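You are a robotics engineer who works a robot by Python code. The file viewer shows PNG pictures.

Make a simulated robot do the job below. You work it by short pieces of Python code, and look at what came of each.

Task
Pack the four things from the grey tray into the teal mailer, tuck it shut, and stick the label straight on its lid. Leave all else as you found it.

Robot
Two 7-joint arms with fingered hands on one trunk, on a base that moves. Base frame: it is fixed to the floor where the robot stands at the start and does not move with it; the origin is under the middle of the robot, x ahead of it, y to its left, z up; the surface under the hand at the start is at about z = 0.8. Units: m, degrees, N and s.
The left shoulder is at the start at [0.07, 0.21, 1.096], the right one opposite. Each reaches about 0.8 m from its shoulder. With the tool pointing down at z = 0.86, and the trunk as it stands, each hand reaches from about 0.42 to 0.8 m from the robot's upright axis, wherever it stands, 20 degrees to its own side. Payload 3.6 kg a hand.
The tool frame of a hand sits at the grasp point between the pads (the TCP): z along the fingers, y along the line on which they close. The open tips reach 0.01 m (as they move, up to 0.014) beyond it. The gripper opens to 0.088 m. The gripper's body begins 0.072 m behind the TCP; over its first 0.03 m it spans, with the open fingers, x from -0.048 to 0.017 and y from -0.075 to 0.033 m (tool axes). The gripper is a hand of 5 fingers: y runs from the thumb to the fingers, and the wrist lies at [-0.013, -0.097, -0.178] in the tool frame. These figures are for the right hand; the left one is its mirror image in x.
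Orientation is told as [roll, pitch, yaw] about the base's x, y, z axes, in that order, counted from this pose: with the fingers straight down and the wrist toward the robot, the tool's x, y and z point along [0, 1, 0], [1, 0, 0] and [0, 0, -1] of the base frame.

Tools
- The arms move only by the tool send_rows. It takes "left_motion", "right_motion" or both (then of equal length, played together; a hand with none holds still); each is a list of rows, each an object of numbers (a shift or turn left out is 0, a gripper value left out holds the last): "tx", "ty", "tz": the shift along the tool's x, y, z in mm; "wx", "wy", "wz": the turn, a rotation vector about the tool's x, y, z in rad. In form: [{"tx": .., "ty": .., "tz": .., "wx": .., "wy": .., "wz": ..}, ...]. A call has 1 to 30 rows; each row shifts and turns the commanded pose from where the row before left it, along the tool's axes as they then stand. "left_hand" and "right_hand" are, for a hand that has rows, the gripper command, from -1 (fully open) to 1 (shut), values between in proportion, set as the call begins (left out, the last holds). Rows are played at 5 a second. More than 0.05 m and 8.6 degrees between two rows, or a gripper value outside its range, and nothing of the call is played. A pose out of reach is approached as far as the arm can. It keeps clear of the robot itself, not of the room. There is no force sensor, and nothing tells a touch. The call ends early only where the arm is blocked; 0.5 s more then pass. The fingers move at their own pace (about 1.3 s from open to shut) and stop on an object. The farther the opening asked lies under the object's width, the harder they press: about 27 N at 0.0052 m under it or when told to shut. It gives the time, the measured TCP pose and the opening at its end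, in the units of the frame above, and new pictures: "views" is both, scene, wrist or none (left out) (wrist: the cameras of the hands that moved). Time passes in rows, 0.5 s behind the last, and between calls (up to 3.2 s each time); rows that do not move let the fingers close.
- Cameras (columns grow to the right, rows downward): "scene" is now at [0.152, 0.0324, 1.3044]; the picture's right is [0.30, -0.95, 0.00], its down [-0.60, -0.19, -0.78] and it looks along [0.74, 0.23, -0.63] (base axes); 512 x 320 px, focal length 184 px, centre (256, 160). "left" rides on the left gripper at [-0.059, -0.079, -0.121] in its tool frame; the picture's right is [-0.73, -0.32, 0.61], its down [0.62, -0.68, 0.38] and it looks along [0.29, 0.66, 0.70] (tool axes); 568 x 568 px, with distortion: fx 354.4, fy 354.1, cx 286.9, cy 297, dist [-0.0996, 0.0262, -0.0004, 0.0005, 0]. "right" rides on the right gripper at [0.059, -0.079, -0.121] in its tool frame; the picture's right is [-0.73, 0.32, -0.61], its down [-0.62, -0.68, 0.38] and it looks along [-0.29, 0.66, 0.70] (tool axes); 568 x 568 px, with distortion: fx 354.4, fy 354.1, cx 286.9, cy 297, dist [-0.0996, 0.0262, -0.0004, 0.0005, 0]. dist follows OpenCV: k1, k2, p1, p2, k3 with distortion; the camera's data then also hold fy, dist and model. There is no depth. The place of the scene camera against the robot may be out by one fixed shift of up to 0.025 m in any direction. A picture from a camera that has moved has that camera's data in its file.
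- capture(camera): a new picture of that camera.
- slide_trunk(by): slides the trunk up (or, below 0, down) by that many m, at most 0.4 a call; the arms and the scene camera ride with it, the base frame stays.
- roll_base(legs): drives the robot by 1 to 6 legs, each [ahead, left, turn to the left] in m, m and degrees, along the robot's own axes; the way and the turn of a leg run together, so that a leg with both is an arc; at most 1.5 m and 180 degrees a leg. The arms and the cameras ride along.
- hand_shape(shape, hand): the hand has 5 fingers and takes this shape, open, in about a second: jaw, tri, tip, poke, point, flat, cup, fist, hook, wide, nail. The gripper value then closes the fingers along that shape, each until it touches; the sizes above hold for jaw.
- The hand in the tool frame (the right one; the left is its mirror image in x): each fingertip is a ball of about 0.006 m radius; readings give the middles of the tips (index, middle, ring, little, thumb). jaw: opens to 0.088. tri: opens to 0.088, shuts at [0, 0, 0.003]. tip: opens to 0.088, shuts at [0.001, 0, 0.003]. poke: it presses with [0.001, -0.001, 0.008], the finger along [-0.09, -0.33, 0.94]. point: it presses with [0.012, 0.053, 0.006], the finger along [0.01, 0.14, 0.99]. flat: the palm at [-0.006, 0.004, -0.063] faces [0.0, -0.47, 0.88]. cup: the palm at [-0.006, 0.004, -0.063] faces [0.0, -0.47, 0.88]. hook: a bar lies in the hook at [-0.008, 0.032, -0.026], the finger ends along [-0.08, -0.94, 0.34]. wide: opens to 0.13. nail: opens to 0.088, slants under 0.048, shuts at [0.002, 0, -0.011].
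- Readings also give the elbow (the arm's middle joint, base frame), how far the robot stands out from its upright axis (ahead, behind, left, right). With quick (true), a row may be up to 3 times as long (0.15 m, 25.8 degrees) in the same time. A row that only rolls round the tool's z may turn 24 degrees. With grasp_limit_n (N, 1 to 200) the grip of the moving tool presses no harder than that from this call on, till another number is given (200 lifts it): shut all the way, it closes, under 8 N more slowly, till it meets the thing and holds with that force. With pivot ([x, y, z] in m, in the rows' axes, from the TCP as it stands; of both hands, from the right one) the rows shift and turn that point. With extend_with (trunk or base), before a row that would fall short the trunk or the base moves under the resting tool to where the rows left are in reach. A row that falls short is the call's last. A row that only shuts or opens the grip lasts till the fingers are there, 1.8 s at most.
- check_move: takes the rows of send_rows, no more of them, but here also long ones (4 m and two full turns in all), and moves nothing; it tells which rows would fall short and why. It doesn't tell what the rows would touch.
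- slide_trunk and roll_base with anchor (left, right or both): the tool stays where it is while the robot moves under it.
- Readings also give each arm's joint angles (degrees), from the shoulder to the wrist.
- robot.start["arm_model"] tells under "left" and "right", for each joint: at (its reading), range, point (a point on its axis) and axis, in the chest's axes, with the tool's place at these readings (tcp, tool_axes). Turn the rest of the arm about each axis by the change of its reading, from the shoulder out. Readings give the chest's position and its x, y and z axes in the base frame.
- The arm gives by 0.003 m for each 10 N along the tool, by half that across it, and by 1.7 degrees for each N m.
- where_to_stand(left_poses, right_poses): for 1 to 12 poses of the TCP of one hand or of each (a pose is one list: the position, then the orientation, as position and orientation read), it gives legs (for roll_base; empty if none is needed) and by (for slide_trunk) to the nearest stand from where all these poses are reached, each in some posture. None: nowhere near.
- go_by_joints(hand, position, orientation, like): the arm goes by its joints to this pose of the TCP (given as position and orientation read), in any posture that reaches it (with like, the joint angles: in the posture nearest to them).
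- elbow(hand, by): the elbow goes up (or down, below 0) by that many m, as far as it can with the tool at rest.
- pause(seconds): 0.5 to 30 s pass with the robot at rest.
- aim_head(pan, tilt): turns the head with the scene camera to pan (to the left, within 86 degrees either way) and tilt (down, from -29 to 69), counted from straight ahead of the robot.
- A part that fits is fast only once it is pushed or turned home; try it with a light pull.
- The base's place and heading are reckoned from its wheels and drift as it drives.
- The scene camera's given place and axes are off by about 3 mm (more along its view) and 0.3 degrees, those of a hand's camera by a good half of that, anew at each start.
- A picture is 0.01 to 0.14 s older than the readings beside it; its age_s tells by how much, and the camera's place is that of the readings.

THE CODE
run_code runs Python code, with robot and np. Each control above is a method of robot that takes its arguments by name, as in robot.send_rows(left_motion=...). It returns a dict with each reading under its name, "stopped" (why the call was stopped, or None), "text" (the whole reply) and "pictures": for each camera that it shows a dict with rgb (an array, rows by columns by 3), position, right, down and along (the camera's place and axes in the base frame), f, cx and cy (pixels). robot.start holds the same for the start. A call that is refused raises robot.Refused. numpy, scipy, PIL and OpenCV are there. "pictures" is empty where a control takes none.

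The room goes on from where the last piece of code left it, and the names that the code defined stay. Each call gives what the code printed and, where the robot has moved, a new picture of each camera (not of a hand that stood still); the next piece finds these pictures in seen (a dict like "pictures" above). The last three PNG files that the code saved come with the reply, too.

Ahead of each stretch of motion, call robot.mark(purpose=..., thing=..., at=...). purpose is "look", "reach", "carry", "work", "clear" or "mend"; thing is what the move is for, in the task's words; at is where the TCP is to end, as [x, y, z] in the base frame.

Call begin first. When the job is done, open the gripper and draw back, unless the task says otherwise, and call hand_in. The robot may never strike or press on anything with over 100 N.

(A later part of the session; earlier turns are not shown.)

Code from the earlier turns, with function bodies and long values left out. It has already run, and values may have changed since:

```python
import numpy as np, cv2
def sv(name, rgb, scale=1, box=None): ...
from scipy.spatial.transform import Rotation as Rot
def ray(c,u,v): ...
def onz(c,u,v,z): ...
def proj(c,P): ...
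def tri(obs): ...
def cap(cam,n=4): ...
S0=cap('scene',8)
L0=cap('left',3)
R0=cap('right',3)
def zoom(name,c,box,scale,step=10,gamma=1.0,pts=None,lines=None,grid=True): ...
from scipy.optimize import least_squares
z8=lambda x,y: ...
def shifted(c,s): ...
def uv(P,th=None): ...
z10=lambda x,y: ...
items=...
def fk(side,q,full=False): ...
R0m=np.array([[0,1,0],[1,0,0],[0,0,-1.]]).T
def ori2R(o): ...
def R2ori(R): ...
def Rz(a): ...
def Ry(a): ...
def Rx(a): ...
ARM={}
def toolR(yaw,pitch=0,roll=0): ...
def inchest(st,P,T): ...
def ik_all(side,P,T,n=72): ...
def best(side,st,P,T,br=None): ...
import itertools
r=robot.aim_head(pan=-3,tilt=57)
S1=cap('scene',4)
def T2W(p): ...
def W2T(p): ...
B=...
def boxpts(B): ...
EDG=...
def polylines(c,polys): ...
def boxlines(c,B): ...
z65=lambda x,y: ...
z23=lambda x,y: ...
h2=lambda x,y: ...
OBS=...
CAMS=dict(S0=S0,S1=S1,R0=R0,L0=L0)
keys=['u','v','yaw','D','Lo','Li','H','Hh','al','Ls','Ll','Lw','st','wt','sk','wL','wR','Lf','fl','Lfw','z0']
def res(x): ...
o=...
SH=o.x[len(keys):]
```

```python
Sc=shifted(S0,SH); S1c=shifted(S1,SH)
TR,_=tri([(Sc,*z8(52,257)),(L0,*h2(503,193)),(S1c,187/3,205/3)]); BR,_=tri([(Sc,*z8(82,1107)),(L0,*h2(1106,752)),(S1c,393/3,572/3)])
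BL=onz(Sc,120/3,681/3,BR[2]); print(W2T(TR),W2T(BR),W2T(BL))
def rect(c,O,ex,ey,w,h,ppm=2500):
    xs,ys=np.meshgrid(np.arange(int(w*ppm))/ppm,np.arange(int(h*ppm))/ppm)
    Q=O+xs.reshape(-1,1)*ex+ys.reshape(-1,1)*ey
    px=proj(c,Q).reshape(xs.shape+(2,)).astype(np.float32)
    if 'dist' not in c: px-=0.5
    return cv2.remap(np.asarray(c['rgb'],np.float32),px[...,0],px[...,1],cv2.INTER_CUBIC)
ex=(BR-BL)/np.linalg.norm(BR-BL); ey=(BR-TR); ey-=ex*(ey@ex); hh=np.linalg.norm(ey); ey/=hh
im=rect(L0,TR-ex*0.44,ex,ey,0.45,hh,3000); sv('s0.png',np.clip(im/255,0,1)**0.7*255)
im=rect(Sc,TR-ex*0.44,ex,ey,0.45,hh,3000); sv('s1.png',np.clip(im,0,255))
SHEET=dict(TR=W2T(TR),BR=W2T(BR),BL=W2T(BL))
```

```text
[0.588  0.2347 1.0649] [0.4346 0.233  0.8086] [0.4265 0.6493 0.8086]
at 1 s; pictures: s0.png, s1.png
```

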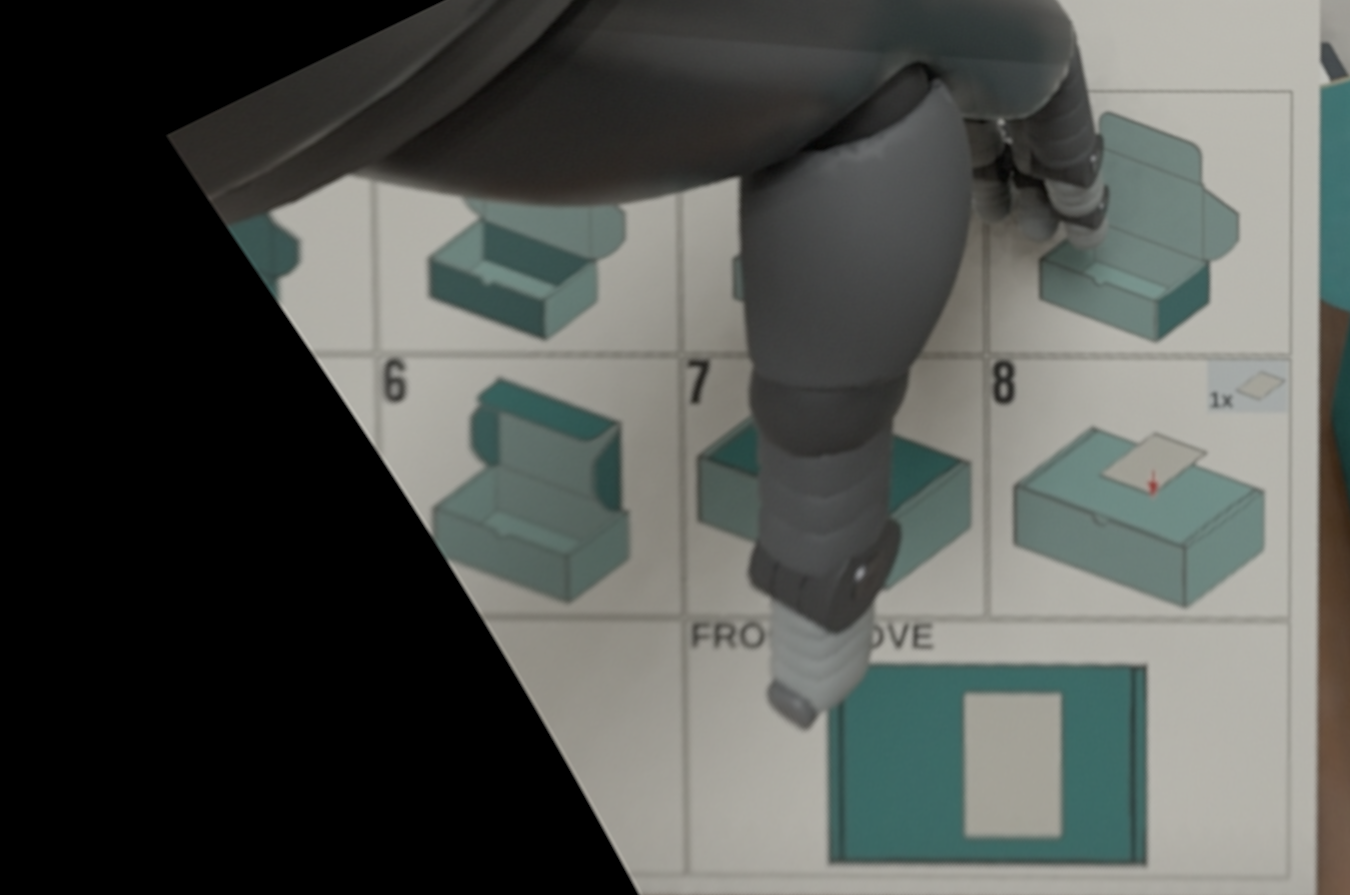

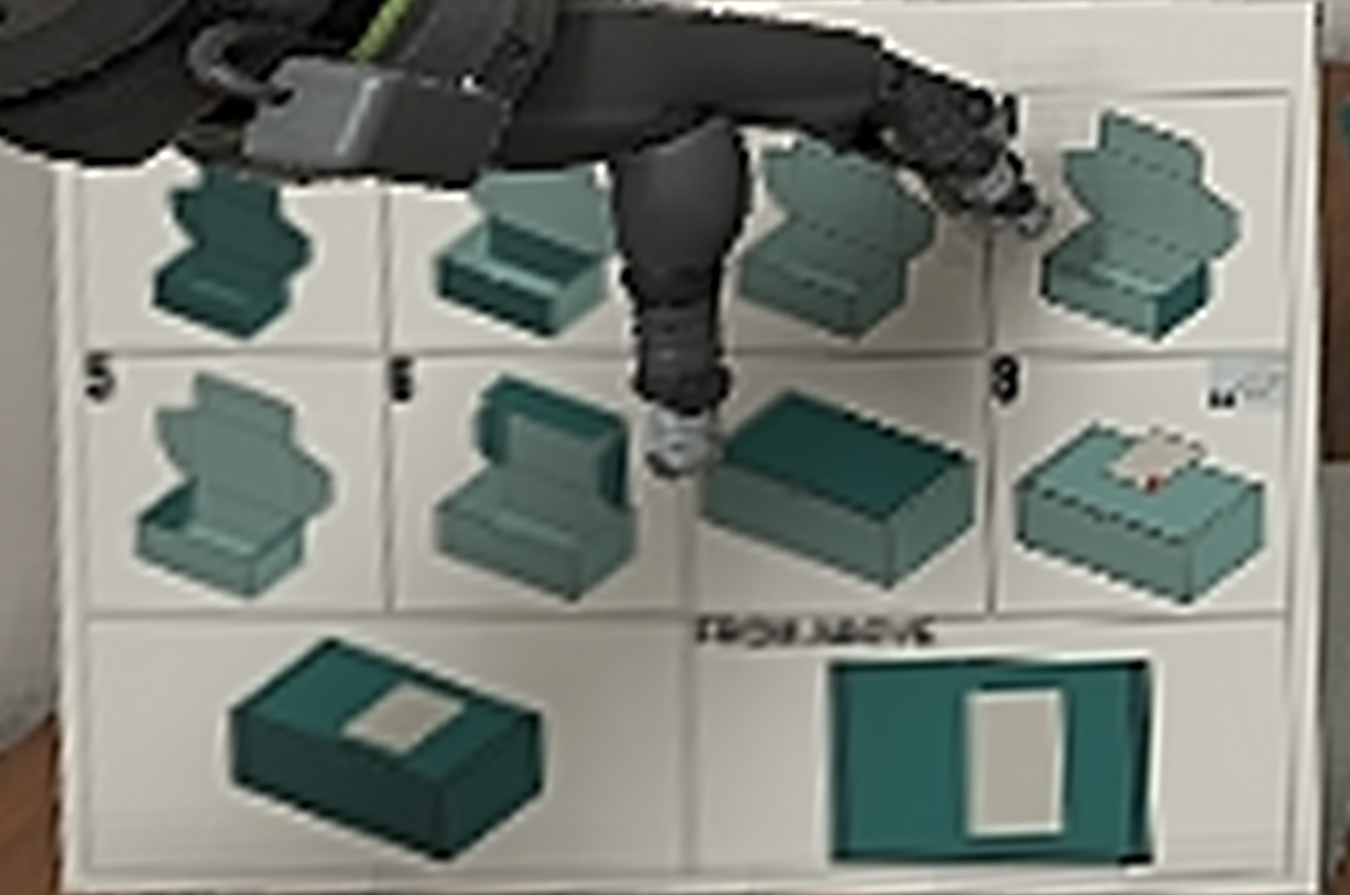

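```python
z10b=lambda x,y:(245+x/10,55+y/10)
it1=dict(red=[(332,495),(478,366),(603,432),(457,562)],white=[(727,390),(982,392),(1013,490),(750,492)],black=[(358,200),(415,175),(552,288),(490,318)],green=[(533,193),(655,116),(745,163),(622,238)])
ZT=dict(red=0.819,white=0.8195,black=0.824,green=0.823)
for n in it1:
    for c,pts,f in ((Sc,items[n][0],z10),(S1c,it1[n],z10b)):
        U=np.array([W2T(onz(c,*f(*p),ZT[n])) for p in pts]); e=np.roll(U,-1,0)-U
        print(n,U.mean(0),np.linalg.norm(e,axis=1),np.degrees(np.arctan2(e[:,1],e[:,0])).round(1))
def tR(yaw,lean=0,pitch=0):
    # lean>0: wrist leans to tool +x ; pitch>0: fingers point more ahead (wrist lower/back)
    return Rz(yaw)@Ry(-pitch)@Rx(-lean)@R0m
print(tR(0,20)@ARM['right']['wt'],tR(0,0,20)@ARM['right']['wt'],tR(0)@ARM['right']['wt'])
poses=dict(wall0=([0.525,-0.0515,0.87],90,0),wall1=([0.525,-0.0965,0.87],90,0),red=([0.644,-0.317,0.82],34,0),white=([0.613,-0.465,0.82],-16,0),green=([0.786,-0.45,0.82],28,0),black=([0.766,-0.358,0.82],107,0),black15=([0.766,-0.358,0.82],105,15),blackB=([0.766,-0.358,0.82],-73,0),p1=([0.537,0.072,0.82],90,0),p2=([0.537,-0.005,0.82],90,0),p1up=([0.53,0.072,0.93],90,0))
resu=[]
for st in itertools.product([0.14,0.17,0.19],[-0.14,-0.11,-0.08,-0.05],[0],[1.14,1.18,1.22]):
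    row={}
    for n,(P,y,l) in poses.items():
        b=best('right',st,P,tR(y,l),-1); row[n]=-1 if b is None else round(b[2])
    sc=min(v for k,v in row.items() if not k.startswith('black'))
    print(sc,st,list(row.values()))
print(list(poses))
```

```text
red [ 0.6425 -0.3159  0.819 ] [0.0975 0.0564 0.095  0.0542] [ -55.3 -146.8  123.4   35.8]
red [ 0.6398 -0.3149  0.819 ] [0.0959 0.0575 0.0935 0.0546] [ -56.  -148.7  122.2   33.7]
white [ 0.6126 -0.4636  0.8195] [0.0941 0.0533 0.0958 0.0569] [-106.9  161.    75.3  -20.5]
white [ 0.6087 -0.4618  0.8195] [0.0968 0.0556 0.096  0.0578] [-107.   160.5   74.3  -18.6]
black [ 0.7629 -0.3559  0.824 ] [0.0337 0.0876 0.0364 0.0876] [ -68.5 -162.2  111.1   16. ]
black [ 0.7595 -0.3562  0.824 ] [0.0309 0.0905 0.0328 0.0908] [ -71.  -164.9  109.3   13.9]
green [ 0.7839 -0.4486  0.823 ] [0.084  0.049  0.0836 0.0477] [ -61.5 -153.9  117.7   26.5]
green [ 0.7825 -0.4501  0.823 ] [0.0828 0.0478 0.0801 0.0449] [ -62.7 -153.9  115.1   29.5]
[-0.0969  0.049   0.1715] [-0.1519 -0.0126  0.134 ] [-0.0969 -0.0126  0.1779]
-1 (0.14, -0.14, 0, 1.14) [36, 30, -1, -1, 24, -1, 16, 8, 21, 35, 22]
-1 (0.14, -0.14, 0, 1.18) [38, 33, 17, -1, 36, -1, 15, 10, 20, 34, 22]
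11 (0.14, -0.14, 0, 1.22) [42, 37, 23, 11, 48, -1, -1, 11, 19, 33, 22]
6 (0.14, -0.11, 0, 1.14) [32, 27, 17, 6, 45, -1, 12, 8, 27, 39, 28]
9 (0.14, -0.11, 0, 1.18) [35, 30, 22, 9, 46, -1, 10, 11, 26, 39, 27]
15 (0.14, -0.11, 0, 1.22) [39, 34, 30, 15, 43, -1, -1, 13, 25, 38, 27]
10 (0.14, -0.08, 0, 1.14) [29, 25, 22, 10, 43, -1, 8, 9, 32, 40, 33]
16 (0.14, -0.08, 0, 1.18) [32, 28, 34, 16, 44, -1, -1, 11, 31, 42, 33]
22 (0.14, -0.08, 0, 1.22) [36, 32, 45, 22, 35, -1, -1, 14, 30, 43, 33]
16 (0.14, -0.05, 0, 1.14) [26, 24, 38, 16, 40, -1, -1, 11, 37, 37, 38]
24 (0.14, -0.05, 0, 1.18) [29, 27, 42, 24, 37, -1, -1, 13, 36, 41, 37]
22 (0.14, -0.05, 0, 1.22) [33, 30, 47, 32, 22, -1, -1, 14, 35, 43, 37]
-1 (0.17, -0.14, 0, 1.14) [29, 24, -1, -1, 17, 1, 22, 8, 22, 36, 22]
-1 (0.17, -0.14, 0, 1.18) [32, 27, -1, -1, 25, -1, 22, 9, 21, 35, 22]
11 (0.17, -0.14, 0, 1.22) [36, 31, 22, 11, 33, -1, 22, 9, 20, 34, 22]
-1 (0.17, -0.11, 0, 1.14) [26, 21, -1, 6, 27, -1, 20, 8, 27, 38, 28]
9 (0.17, -0.11, 0, 1.18) [29, 24, 18, 9, 37, -1, 19, 10, 27, 40, 28]
15 (0.17, -0.11, 0, 1.22) [33, 28, 27, 15, 51, -1, 18, 11, 26, 39, 28]
10 (0.17, -0.08, 0, 1.14) [23, 19, 18, 10, 44, -1, 16, 8, 33, 34, 33]
14 (0.17, -0.08, 0, 1.18) [26, 22, 27, 14, 47, -1, 15, 10, 32, 38, 33]
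22 (0.17, -0.08, 0, 1.22) [30, 26, 35, 22, 48, -1, 14, 12, 32, 43, 33]
16 (0.17, -0.05, 0, 1.14) [20, 17, 31, 16, 43, -1, 12, 10, 37, 30, 33]
20 (0.17, -0.05, 0, 1.18) [23, 20, 36, 24, 43, -1, 12, 11, 37, 35, 34]
24 (0.17, -0.05, 0, 1.22) [27, 24, 41, 32, 44, -1, 6, 13, 37, 40, 36]
-1 (0.19, -0.14, 0, 1.14) [26, 20, -1, -1, 13, 8, 19, 7, 22, 35, 22]
-1 (0.19, -0.14, 0, 1.18) [29, 23, -1, -1, 19, 8, 25, 8, 22, 35, 22]
11 (0.19, -0.14, 0, 1.22) [32, 27, 19, 11, 29, 4, 26, 9, 21, 35, 22]
-1 (0.19, -0.11, 0, 1.14) [22, 17, -1, 6, 20, 5, 22, 7, 28, 34, 27]
9 (0.19, -0.11, 0, 1.18) [25, 20, 18, 9, 28, 4, 23, 9, 27, 38, 28]
16 (0.19, -0.11, 0, 1.22) [29, 24, 27, 16, 38, -1, 23, 11, 27, 40, 28]
10 (0.19, -0.08, 0, 1.14) [19, 15, 17, 10, 36, 1, 19, 7, 33, 30, 33]
14 (0.19, -0.08, 0, 1.18) [22, 18, 26, 14, 49, -1, 20, 9, 33, 34, 33]
22 (0.19, -0.08, 0, 1.22) [26, 22, 34, 22, 52, -1, 19, 11, 32, 39, 32]
13 (0.19, -0.05, 0, 1.14) [16, 13, 27, 17, 45, -1, 15, 9, 36, 27, 29]
16 (0.19, -0.05, 0, 1.18) [19, 16, 31, 25, 48, -1, 16, 9, 38, 31, 30]
20 (0.19, -0.05, 0, 1.22) [23, 20, 37, 30, 48, -1, 15, 12, 37, 36, 33]
['wall0', 'wall1', 'red', 'white', 'green', 'black', 'black15', 'blackB', 'p1', 'p2', 'p1up']
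at 1 s; pictures: none, as the robot has not moved
```

```python
for (u,v) in [(922,527),(1105,883),(1020,715)]: print('right floor line',W2T(onz(S1c,u/3,v/3,0)))
for (u,v) in [(1222,431),(962,153)]: print('table corner',W2T(onz(S1c,u/3,v/3,0.803)))
ST=(0.18,-0.04,0,1.218)
Pg=np.array([0.50,-0.0515,0.96]); Tg=tR(90)
Pc,Tc=inchest(ST,Pg,Tg)
q,el,m=ik_all('right',Pc,Tc)
for qq,e,mm in zip(q,el,m):
    if qq[5]<0 and mm>8: print(qq.round(0),e.round(2),round(mm))
qg=best('right',ST,Pg,Tg,-1)[0]
q0=np.array(r['right_joint angles'])
for s in np.linspace(0,1,11):
    P,T,pts,_=fk('right',q0+(qg-q0)*s,True); o_=np.array([0,0,1.218])
    print(round(s,1),'tcp',W2T(P+o_).round(3),'wrist',W2T(pts[5]+o_).round(3),'elbow',W2T(pts[3]+o_).round(3))
```

```text
right floor line [ 0.6867 -0.6091  0.    ]
right floor line [-0.0958 -0.6156  0.    ]
right floor line [ 0.2085 -0.6159  0.    ]
table corner [ 0.3618 -0.6019  0.803 ]
table corner [ 0.9634 -0.604   0.803 ]
[ 117.   27. -136.  133.   70.  -14.   22.] [ 0.33 -0.33  0.11] 11
[ 113.   30. -132.  133.   73.  -18.   17.] [ 0.33 -0.35  0.09] 11
[ 109.   33. -128.  133.   75.  -23.   13.] [ 0.33 -0.36  0.07] 11
[ 105.   36. -123.  133.   76.  -27.   10.] [ 0.33 -0.37  0.05] 11
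[ 100.   38. -118.  133.   76.  -32.    8.] [ 0.33 -0.38  0.03] 11
[  95.   40. -112.  133.   76.  -37.    6.] [ 0.32 -0.39  0.01] 11
[  89.   41. -107.  133.   75.  -41.    4.] [ 0.32 -0.39 -0.01] 11
[  83.   42. -100.  133.   75.  -46.    2.] [ 0.31 -0.4  -0.03] 11
[ 77.  43. -94. 133.  74. -50.   1.] [ 0.31 -0.4  -0.06] 11
[ 71.  43. -88. 133.  73. -55.  -1.] [ 0.3  -0.4  -0.08] 11
[ 65.  43. -81. 133.  73. -59.  -3.] [ 0.29 -0.4  -0.1 ] 11
[ 59.  42. -75. 133.  72. -63.  -4.] [ 0.29 -0.39 -0.12] 11
[ 54.  40. -69. 133.  70. -68.  -6.] [ 0.28 -0.39 -0.14] 11
[ 48.  39. -64. 133.  69. -72.  -8.] [ 0.27 -0.38 -0.16] 9
0.0 tcp [ 0.53  -0.117  1.147] wrist [ 0.433 -0.107  1.325] elbow [ 0.276 -0.354  1.322]
0.1 tcp [ 0.477 -0.068  1.111] wrist [ 0.425 -0.11   1.303] elbow [ 0.273 -0.36   1.32 ]
0.2 tcp [ 0.426 -0.026  1.099] wrist [ 0.416 -0.115  1.28 ] elbow [ 0.27  -0.366  1.319]
0.3 tcp [0.387 0.009 1.104] wrist [ 0.406 -0.121  1.259] elbow [ 0.267 -0.372  1.318]
0.4 tcp [0.369 0.032 1.116] wrist [ 0.394 -0.128  1.238] elbow [ 0.264 -0.378  1.317]
0.5 tcp [0.37  0.043 1.123] wrist [ 0.381 -0.136  1.218] elbow [ 0.26  -0.384  1.315]
0.6 tcp [0.383 0.039 1.114] wrist [ 0.367 -0.145  1.199] elbow [ 0.256 -0.39   1.314]
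0.7 tcp [0.393 0.02  1.087] wrist [ 0.352 -0.154  1.181] elbow [ 0.253 -0.396  1.313]
0.8 tcp [ 0.389 -0.01   1.045] wrist [ 0.335 -0.164  1.165] elbow [ 0.249 -0.402  1.311]
0.9 tcp [ 0.362 -0.047  0.998] wrist [ 0.317 -0.173  1.151] elbow [ 0.244 -0.408  1.31 ]
1.0 tcp [ 0.309 -0.086  0.961] wrist [ 0.298 -0.183  1.139] elbow [ 0.24  -0.414  1.308]
at 1 s; pictures: none, as the robot has not moved
```

```python
from scipy.spatial.transform import Slerp
from scipy.ndimage import gaussian_filter1d
LAST=dict(r); CMD={}
def meas(side,rr=None):
    rr=rr or LAST
    return np.array(rr[side+'_position']),ori2R(rr[side+'_orientation'])
def sync(side): CMD[side]=meas(side)
sync('left');sync('right')
def upd(rr):
    LAST.update({k:v for k,v in rr.items() if k not in('pictures',)}); return rr
def TP(P,R): return T2W(P),Rz(13.5)@R      # table frame pose -> base frame
def dense(start,wps,v=0.04,w=7.5,rnd=0.6):
    """polyline in pose space, timed in rows, corners rounded"""
    ps=[start]+list(wps); dur=[]
    for a,b in zip(ps[:-1],ps[1:]):
        vv=b[2] if len(b)>2 else v
        d=np.linalg.norm(b[0]-a[0]); an=np.degrees(Rot.from_matrix(a[1].T@b[1]).magnitude())
        dur.append(max(d/vv,an/w,1e-3))
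    return ps,np.concatenate([[0],np.cumsum(dur)])
def sample(ps,ts,n=None,rnd=0.6):
    T=ts[-1]; pad=2.0*rnd
    if n is None: n=max(1,int(np.ceil(T+2*pad-1e-6)))
    k=20; tt=np.linspace(-pad,T+pad,n*k+1); tc=np.clip(tt,0,T)
    P=np.stack([np.interp(tc,ts,[p[0][i] for p in ps]) for i in range(3)],1)
    Q=Slerp(ts,Rot.from_matrix([p[1] for p in ps]))(tc).as_quat()
    for i in range(1,len(Q)):
        if Q[i]@Q[i-1]<0: Q[i]*=-1
    if rnd>0:
        sg=rnd/(tt[1]-tt[0]); P=gaussian_filter1d(P,sg,axis=0,mode='nearest',truncate=2.0);Q=gaussian_filter1d(Q,sg,axis=0,mode='nearest',truncate=2.0)
    out=[(P[i],Rot.from_quat(Q[i]).as_matrix()) for i in range(k,n*k+1,k)]
    out[-1]=(np.array(ps[-1][0]),ps[-1][1]); return out
def torows(start,seq):
    rows=[];p,R=start
    for P,T in seq:
        t=R.T@(P-p)*1000; w=Rot.from_matrix(R.T@T).as_rotvec()
        rows.append(dict(tx=float(t[0]),ty=float(t[1]),tz=float(t[2]),wx=float(w[0]),wy=float(w[1]),wz=float(w[2]))); p,R=P,T
    return rows
def plan(side,wps,v=0.04,w=7.5,rnd=0.6,n=None):
    ps,ts=dense(CMD[side],wps,v,w); return sample(ps,ts,n,rnd)
def brief(rr,sides=('left','right')):
    print('t',rr['t'],'stopped',rr['stopped'],'chest z',rr['chest position'][2])
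    for s in sides:
        P,R=meas(s,rr); Rt=Rz(-13.5)@R
        print(' ',s,'T',W2T(P).round(4),'ori',R2ori(Rt).round(1),'w',rr[s+'_width'],'err mm',(W2T(P-CMD[s][0])*1000).round(1),'deg',round(np.degrees(Rot.from_matrix(CMD[s][1].T@R).magnitude()),1),'q',rr[s+'_joint angles'],'elb',W2T(rr[s+'_elbow']).round(3))
def play(seqs,grip=None,views='none',check=False,**kw):
    a={}
    for s,seq in seqs.items(): a[s+'_motion']=torows(CMD[s],seq)
    if check:
        rr=robot.check_move(**a); print({s:len(q) for s,q in seqs.items()},rr['text']); return rr
    for s,g in (grip or {}).items(): a[s+'_hand']=g
    rr=robot.send_rows(views=views,**a,**kw); upd(rr)
    for s,seq in seqs.items(): CMD[s]=seq[-1]
    brief(rr,list(seqs))
    txt=rr['text'].split('\n')
    extra=[l for l in txt if not any(l.startswith(k) for k in ('t:','left_','right_','trunk travel','robot x','stands out','chest ','head pan'))]
    if extra: print('  NOTE',extra)
    if rr['stopped']:
        for s in seqs: sync(s)
        raise RuntimeError('stopped: '+str(rr['stopped']))
    return rr
def gv(width): return float(np.clip(1-2*width/0.088,-1,1))
def hold(side,n): return [CMD[side]]*n
ST0=(0,0,-13.5,1.218)
Pg=np.array([0.52,-0.0515,0.96]); Tg=tR(90)
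b=best('right',ST0,Pg,Tg,-1); print(b); qg=b[0]
print(best('right',ST0,[0.52,-0.0515,0.868],Tg,-1),best('right',ST0,[0.52,-0.0965,0.868],Tg,-1))
for s in np.linspace(0,1,11):
    P,T,pts,_=fk('right',q0+(qg-q0)*s,True); o_=np.array([0,0,1.218])
    ft=[W2T(P+T@np.array(x)+o_) for x in ([0.02,0.062,0.009],[-0.048,0.062,0],[0.059,-0.079,-0.121])]
    print(round(s,1),'tcp',W2T(P+o_).round(3),'wrist',W2T(pts[5]+o_).round(3),[f.round(3) for f in ft])
```

```text
(array([  92.1503,   10.3244, -109.4481,   68.9315,  133.2388,  -51.08  ,
        -63.248 ]), array([ 0.3097, -0.32  ,  1.2185]), np.float64(29.920009384492474))
(array([  78.9064,    7.5244, -106.2188,   59.802 ,  125.9303,  -49.5731,
        -68.9684]), array([ 0.307 , -0.3034,  1.1495]), np.float64(30.524353172914292)) (array([  80.6104,   12.7523, -108.8246,   61.6957,  130.501 ,  -50.2301,
        -74.2785]), array([ 0.2996, -0.3308,  1.1576]), np.float64(30.769891440444688))
0.0 tcp [ 0.53  -0.117  1.147] wrist [ 0.433 -0.107  1.325] [array([ 0.595, -0.112,  1.138]), array([ 0.579, -0.178,  1.147]), array([ 0.467, -0.041,  1.268])]
0.1 tcp [ 0.488 -0.044  1.121] wrist [ 0.447 -0.11   1.309] [array([ 0.548, -0.033,  1.096]), array([ 0.53 , -0.098,  1.082]), array([ 0.469, -0.026,  1.275])]
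0.2 tcp [0.462 0.022 1.141] wrist [ 0.461 -0.114  1.292] [array([0.514, 0.039, 1.104]), array([ 0.482, -0.013,  1.074]), array([ 0.488, -0.025,  1.288])]
0.3 tcp [0.473 0.065 1.186] wrist [ 0.474 -0.118  1.274] [array([0.517, 0.088, 1.142]), array([0.465, 0.058, 1.109]), array([ 0.522, -0.039,  1.291])]
0.4 tcp [0.522 0.076 1.228] wrist [ 0.486 -0.122  1.256] [array([0.556, 0.103, 1.179]), array([0.49 , 0.099, 1.16 ]), array([ 0.559, -0.068,  1.275])]
0.5 tcp [0.59  0.054 1.237] wrist [ 0.496 -0.126  1.237] [array([0.615, 0.085, 1.184]), array([0.55 , 0.105, 1.193]), array([ 0.586, -0.102,  1.235])]
0.6 tcp [0.651 0.011 1.202] wrist [ 0.506 -0.13   1.218] [array([0.664, 0.046, 1.149]), array([0.619, 0.08 , 1.187]), array([ 0.591, -0.132,  1.181])]
0.7 tcp [ 0.678 -0.035  1.131] wrist [ 0.514 -0.135  1.198] [array([0.679, 0.007, 1.08 ]), array([0.667, 0.042, 1.138]), array([ 0.572, -0.15 ,  1.127])]
0.8 tcp [ 0.658 -0.066  1.048] wrist [ 0.521 -0.139  1.179] [array([ 0.648, -0.016,  1.006]), array([0.673, 0.009, 1.064]), array([ 0.534, -0.152,  1.087])]
0.9 tcp [ 0.598 -0.071  0.983] wrist [ 0.528 -0.144  1.159] [array([ 0.581, -0.014,  0.955]), array([ 0.635, -0.003,  0.996]), array([ 0.493, -0.143,  1.073])]
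1.0 tcp [ 0.521 -0.052  0.961] wrist [ 0.533 -0.149  1.139] [array([0.501, 0.01 , 0.952]), array([0.569, 0.01 , 0.961]), array([ 0.461, -0.131,  1.082])]
at 1 s; pictures: none, as the robot has not moved
```

```python
HP=np.array([[0.02,0.062,0.009],[-0.048,0.062,0],[0,-0.057,0.009],[0.075,-0.079,-0.121],[0.02,0.045,-0.07],[-0.048,0.045,-0.07]])
def jpath(side,q0,q1,st,n=21):
    out=[]
    for s in np.linspace(0,1,n):
        P,T,pts,_=fk(side,q0+(q1-q0)*s,True); f=lambda x:Rz(st[2])@x+[st[0],st[1],st[3]]
        hp=HP*([1,1,1] if side=='right' else [-1,1,1])
        out.append([f(P)]+[f(P+T@x) for x in hp]+[f(pts[5]),f(pts[3])])
    return np.array(out)
for Pg,yaw in [([0.45,-0.06,1.0],90),([0.45,-0.08,1.03],70),([0.47,-0.08,1.05],60),([0.48,-0.08,1.05],45),([0.48,-0.09,1.05],30),([0.50,-0.1,1.08],30),([0.44,-0.1,1.03],45)]:
    q,el,m=ik_all('right',*inchest(ST0,Pg,tR(yaw)))
    k=(q[:,5]<0)&(m>8)&(q[:,1]<90)&(np.abs(el[:,1])>0.14); q=q[k]
    i=np.argmin(np.abs(q-q0).sum(1)); J=jpath('right',q0,q[i],ST0)
    low=J[:,:7].reshape(-1,3); low=low[(low[:,2]<1.14)&(low[:,1]>-0.14)]
    d=J[:,0]-J[0,0]; e=(J[-1,0]-J[0,0]); tt=np.clip(d@e/(e@e),0,1); dev=np.linalg.norm(d-tt[:,None]*e,axis=1).max()
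    print(Pg,yaw,q[i].round(0),'max u low',low[2:,0].max().round(3),'len',np.linalg.norm(np.diff(J[:,0],axis=0),axis=1).sum().round(2),'dev',dev.round(3),'minz',J[:,0,2].min().round(3))
```

```text
[0.45, -0.06, 1.0] 90 [ 105.   19. -117.   94.  135.  -41.  -54.] max u low 0.622 len 0.74 dev 0.215 minz 1.001
[0.45, -0.08, 1.03] 70 [ 108.   27. -114.  104.  115.  -35.  -19.] max u low 0.578 len 0.66 dev 0.209 minz 1.031
[0.47, -0.08, 1.05] 60 [ 110.   26. -113.  103.  108.  -36.   -4.] max u low 0.587 len 0.63 dev 0.209 minz 1.051
[0.48, -0.08, 1.05] 45 [ 110.   25. -112.  106.   89.  -38.   25.] max u low 0.594 len 0.58 dev 0.205 minz 1.051
[0.48, -0.09, 1.05] 30 [ 111.   26. -112.  110.   75.  -45.   51.] max u low 0.595 len 0.56 dev 0.203 minz 1.051
[0.5, -0.1, 1.08] 30 [ 110.   27. -106.  105.   82.  -49.   41.] max u low 0.605 len 0.6 dev 0.209 minz 1.081
[0.44, -0.1, 1.03] 45 [ 112.   31. -116.  116.   80.  -36.   34.] max u low 0.573 len 0.54 dev 0.193 minz 1.031
at 1 s; pictures: none, as the robot has not moved
```

```python
ST=(0.18,-0.03,0,1.218)
for zz in (0.93,0.97):
  Pg=np.array([0.641,-0.315,zz]); Tg=tR(34)
  Pc,Tc=inchest(ST,Pg,Tg); print(Pc)
  q,el,m=ik_all('right',Pc,Tc)
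  k=(q[:,5]<0)&(m>15)&(q[:,1]<90)&(np.abs(el[:,1])>0.14)
  for qq,e,mm in list(zip(q[k],el[k],m[k]))[::2]:
    J=jpath('right',q0,qq,ST0)
    low=J[:,:7].reshape(-1,3); low=low[(low[:,2]<1.14)&(low[:,1]>-0.14)]
    d=J[:,0]-J[0,0]; e_=(J[-1,0]-J[0,0]); tt=np.clip(d@e_/(e_@e_),0,1); dev=np.linalg.norm(d-tt[:,None]*e_,axis=1).max()
    print(qq.round(0),e.round(2),round(mm),'max u low',low[2:,0].max().round(3),'len',np.linalg.norm(np.diff(J[:,0],axis=0),axis=1).sum().round(2),'dev',dev.round(3),'minz',J[:,0,2].min().round(3),'elb v',J[:,-1,1].min().round(3))
```

```text
[ 0.461 -0.285 -0.288]
[ 101.   77. -124.  117.   74.  -32.   12.] [ 0.17 -0.5   0.  ] 23 max u low 0.577 len 0.64 dev 0.107 minz 0.931 elb v -0.529
[ 63.  78. -81. 117.  72. -40.   8.] [ 0.15 -0.51 -0.04] 27 max u low 0.575 len 0.73 dev 0.118 minz 0.931 elb v -0.527
[ 31.  74. -44. 117.  70. -48.   4.] [ 0.14 -0.5  -0.08] 27 max u low 0.573 len 0.82 dev 0.138 minz 0.931 elb v -0.52
[ 16.  68. -25. 117.  68. -57.  -0.] [ 0.13 -0.49 -0.12] 24 max u low 0.572 len 0.9 dev 0.157 minz 0.931 elb v -0.507
[ 10.  60. -14. 117.  65. -65.  -4.] [ 0.13 -0.47 -0.15] 16 max u low 0.572 len 0.97 dev 0.172 minz 0.93 elb v -0.489
[ 0.461 -0.285 -0.248]
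[  98.   80. -112.  119.   79.  -40.    9.] [ 0.15 -0.51 -0.  ] 25 max u low 0.576 len 0.69 dev 0.129 minz 0.971 elb v -0.529
[ 51.  79. -61. 119.  76. -49.   6.] [ 0.14 -0.51 -0.04] 25 max u low 0.574 len 0.79 dev 0.141 minz 0.971 elb v -0.527
[ 26.  73. -31. 119.  73. -57.   3.] [ 0.14 -0.5  -0.08] 24 max u low 0.572 len 0.87 dev 0.163 minz 0.971 elb v -0.518
[ 17.  65. -16. 119.  70. -66.  -0.] [ 0.13 -0.49 -0.12] 15 max u low 0.572 len 0.95 dev 0.181 minz 0.97 elb v -0.504
at 1 s; pictures: none, as the robot has not moved
```

```python
Pg=np.array([0.641,-0.315,0.93]); Tg=tR(34)
Pc,Tc=inchest(ST,Pg,Tg)
Pw=Pc+[0,0,1.218]
robot.mark(purpose="reach",thing="red diary in the grey tray",at=[float(x) for x in T2W(Pg)])
r=upd(robot.slide_trunk(by=0.12)); sync('left');sync('right'); brief(r)
r=upd(robot.go_by_joints(hand='right',position=[float(x) for x in Pw],orientation=[float(x) for x in R2ori(Tc)],like=[75,78,-95,117,73,-37,9])); sync('left');sync('right'); brief(r); print(r['text'])
```

```text
t 3.4 stopped None chest z 1.2172
  left T [0.4714 0.3223 1.1448] ori [ -0.1   0.2 -13.5] w 0.0879 err mm [0. 0. 0.] deg 0.0 q [-61.5, 76.9, 88.3, 124.6, 86.0, -80.7, 21.8] elb [0.153 0.494 1.195]
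  right T [ 0.5323 -0.1164  1.1453] ori [ -0.1   0.1 -13.5] w 0.0876 err mm [0. 0. 0.] deg 0.0 q [111.0, 18.4, -96.1, 96.2, -106.5, 80.8, -100.1] elb [ 0.276 -0.355  1.321]
t 7.5 stopped None chest z 1.2134
  left T [0.4718 0.3232 1.1457] ori [ -0.1   0.2 -13.5] w 0.0879 err mm [0. 0. 0.] deg 0.0 q [-60.1, 77.2, 87.7, 124.3, 86.2, -81.5, 21.8] elb [0.158 0.493 1.192]
  right T [ 0.383  -0.3849  0.9305] ori [-0.1  0.  20.4] w 0.0879 err mm [0. 0. 0.] deg 0.0 q [75.8, 79.0, -94.6, 117.1, 73.1, -38.1, 9.0] elb [ 0.033 -0.529  1.187]
t: 7.5
left_position: [0.3833, 0.4244, 1.1457]
left_orientation: [-0.1, 0.2, 0.0]
left_width: 0.0879
left_shape: jaw
left_fingertips: [[-0.0051, 0.0494, 0.0021], [0.009, 0.05, 0.0031], [0.0228, 0.0499, 0.0003], [0.0357, 0.0476, -0.0153], [0.0005, -0.0499, 0.0008]]
left_joint angles: [-60.1, 77.2, 87.7, 124.3, 86.2, -81.5, 21.8]
left_elbow: [0.0387, 0.516, 1.1923]
right_position: [0.4623, -0.2849, 0.9305]
right_orientation: [-0.1, 0.0, 33.9]
right_width: 0.0879
right_shape: jaw
right_fingertips: [[0.0049, 0.0484, 0.0017], [-0.0086, 0.0504, 0.0037], [-0.0229, 0.0498, 0.0004], [-0.0365, 0.0485, -0.0155], [-0.0005, -0.0501, 0.0004]]
right_joint angles: [75.8, 79.0, -94.6, 117.1, 73.1, -38.1, 9.0]
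right_elbow: [0.1556, -0.507, 1.1874]
trunk travel left (down, up): [-0.752, 0.188]
robot x, y, heading: [-0.0009, -0.0025, -0.2]
stands out: [0.53, 0.267, 0.577, 0.572]
chest position: [0.0007, 0.001, 1.2134]
chest axes: [[1.0, 0.0, -0.0007], [0.0, 1.0, -0.0001], [0.0007, 0.0001, 1.0]]
head pan, tilt: [-2.9, 56.9]
at 8 s; pictures: scene, right, left
```

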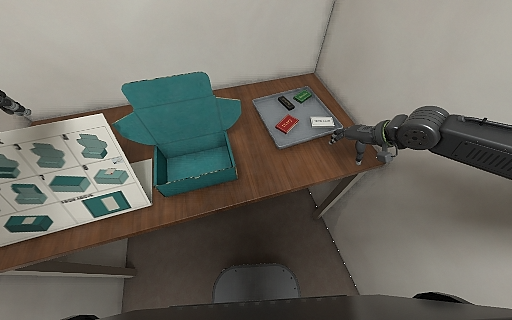

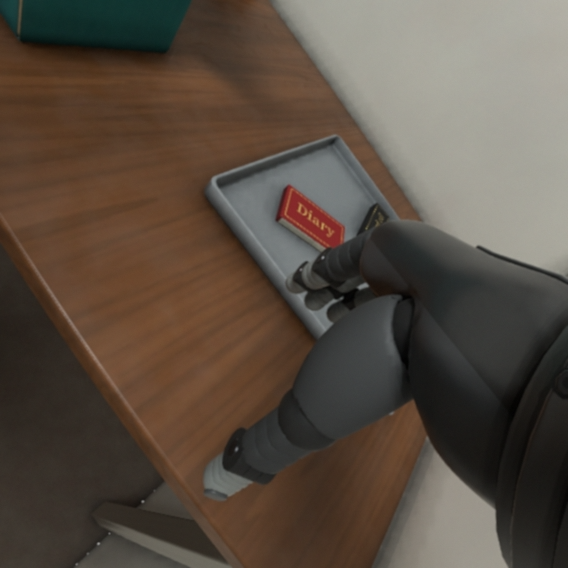

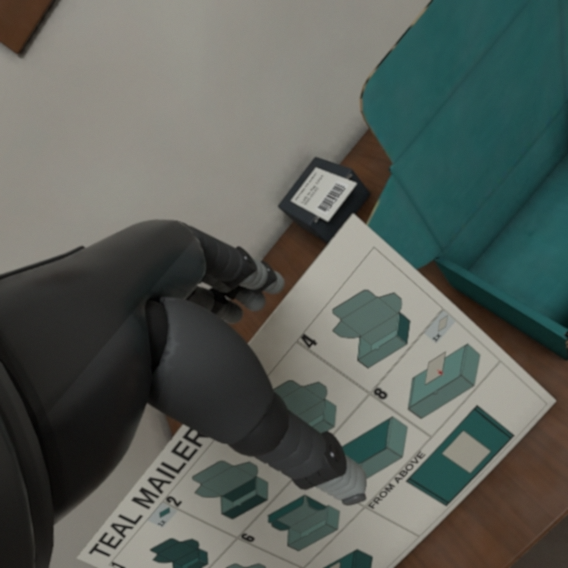

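```python
L1=cap('left',4); R1=cap('right',3); S2=cap('scene',4)
robot.mark(purpose="reach",thing="red diary in the grey tray",at=[float(x) for x in T2W(Pg)])
r=upd(robot.roll_base(legs=[[0.182,-0.003,13.5]])); sync('left');sync('right'); brief(r); print(r['robot x, y, heading'],W2T(r['chest position']),r['chest axes'],r['stands out'])
L2=cap('left',4); R2=cap('right',3); S3=cap('scene',4)
zoom('s0.png',L1,(260,130,400,260),8,gamma=0.7)
zoom('s1.png',R2,(0,0,568,568),2,step=50,gamma=0.8)
zoom('s2.png',S3,(0,0,512,320),3,step=50,gamma=0.7,lines=boxlines(shifted(S3,SH),B))
```

```text
t 9.0 stopped None chest z 1.2135
  left T [0.5646 0.4001 1.145 ] ori [-0.1  0.2  0.2] w 0.0879 err mm [0. 0. 0.] deg 0.0 q [-60.0, 77.0, 87.9, 124.5, 86.3, -81.7, 21.8] elb [0.214 0.493 1.191]
  right T [ 0.6443 -0.3078  0.9297] ori [ 0.   0.3 34.1] w 0.0879 err mm [0. 0. 0.] deg 0.0 q [75.8, 79.1, -94.6, 117.4, 73.0, -38.2, 9.1] elb [ 0.336 -0.528  1.189]
[0.1806, 0.0156, 13.7] [ 0.1853 -0.0253  1.2135] [[0.9715, 0.2371, -0.0038], [-0.2371, 0.9715, -0.0002], [0.0036, 0.0011, 1.0]] [0.532, 0.267, 0.577, 0.572]
at 9 s; pictures: scene, right, left, s0.png, s1.png, s2.png
```

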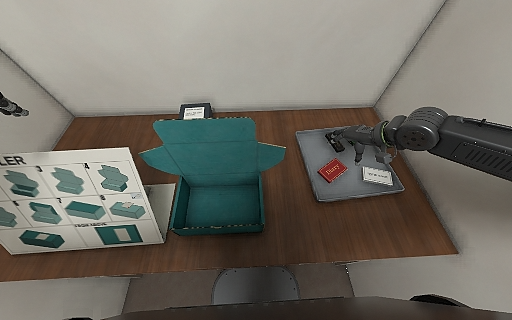

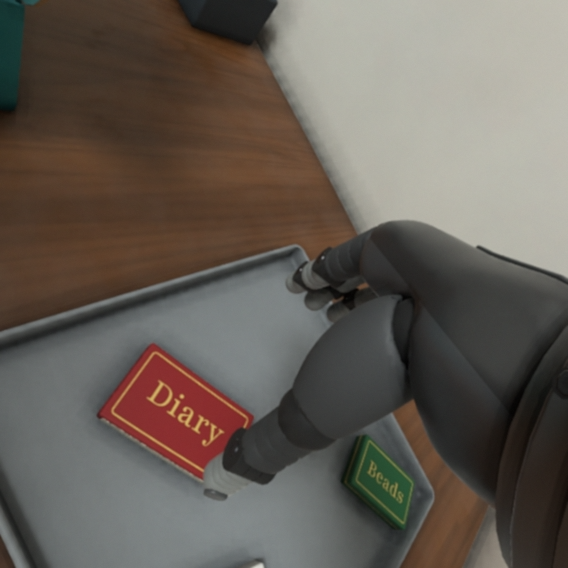

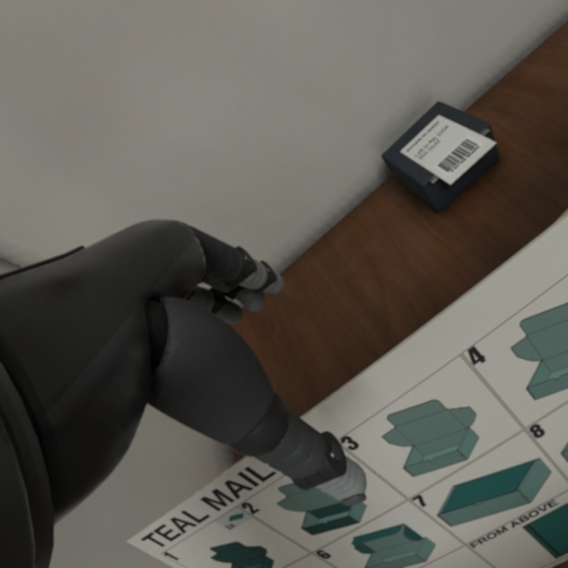

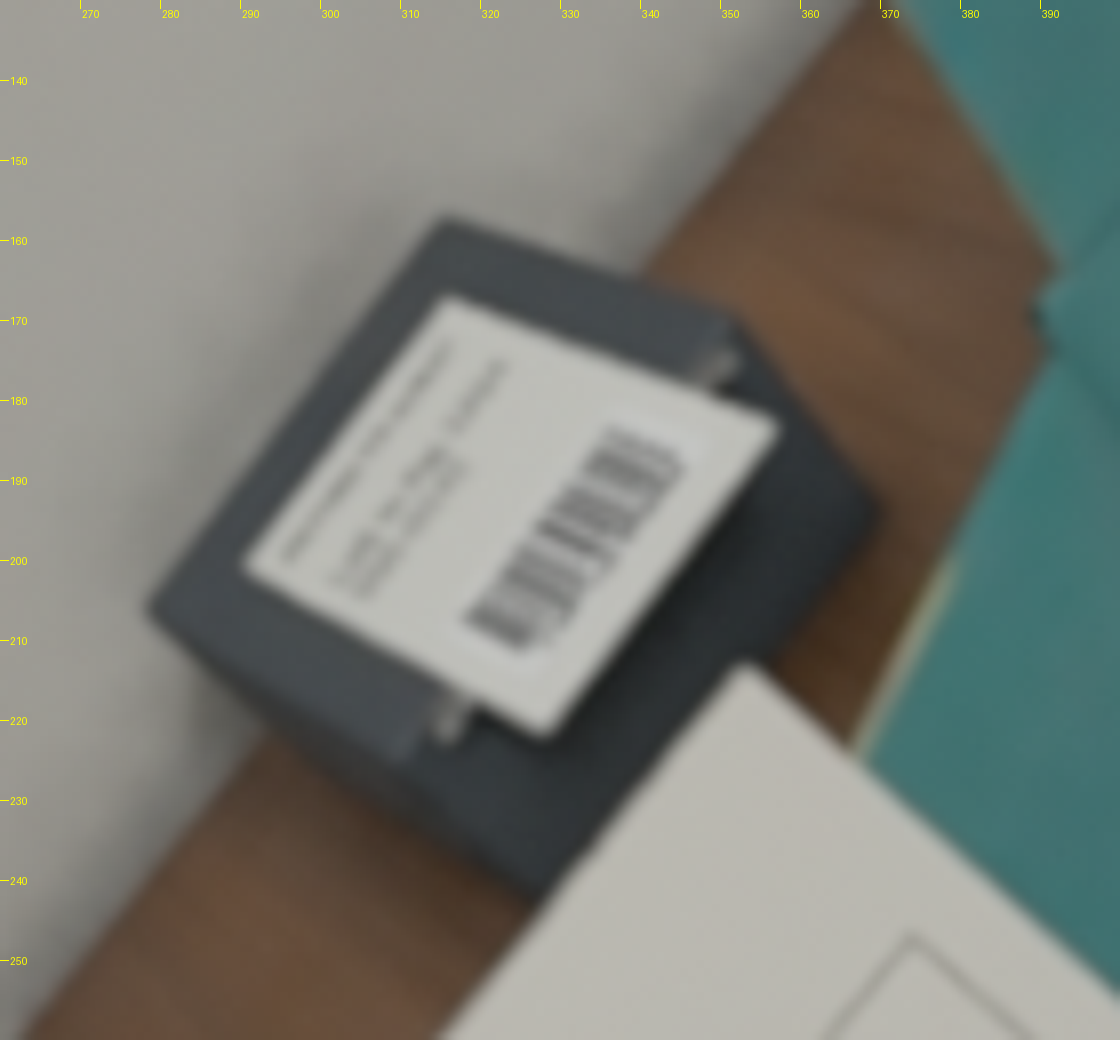

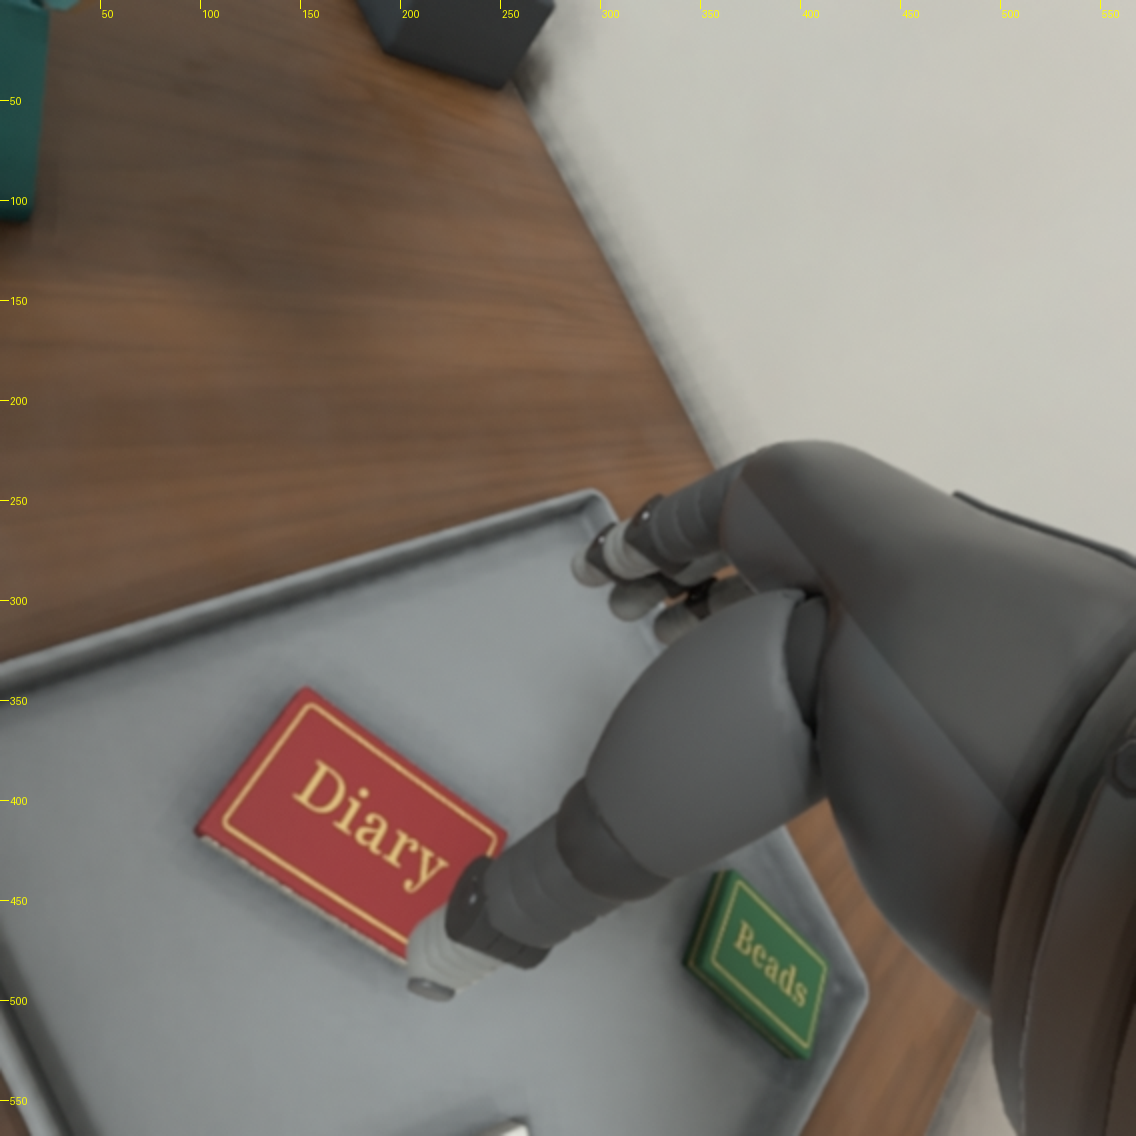

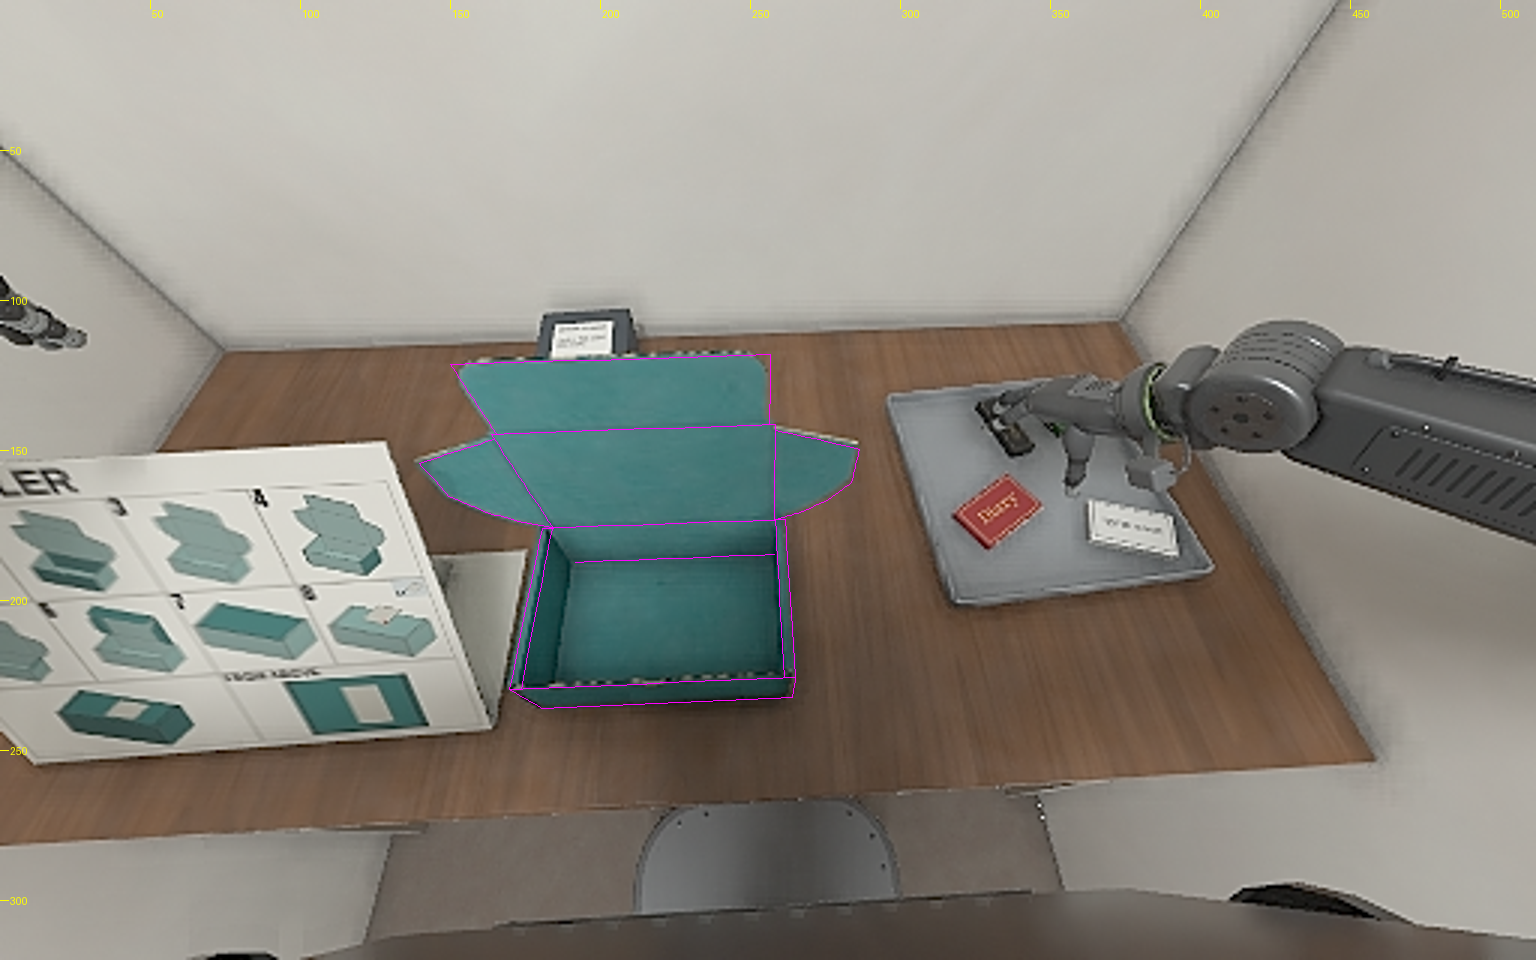

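```python
zoom('s0.png',R1,(260,165,400,275),8,gamma=0.8)
zoom('s1.png',R2,(80,325,280,505),6,gamma=0.8)
zoom('s2.png',L2,(370,90,510,220),8,gamma=0.7)
```

```text
at 9 s; pictures: s0.png, s1.png, s2.png
```

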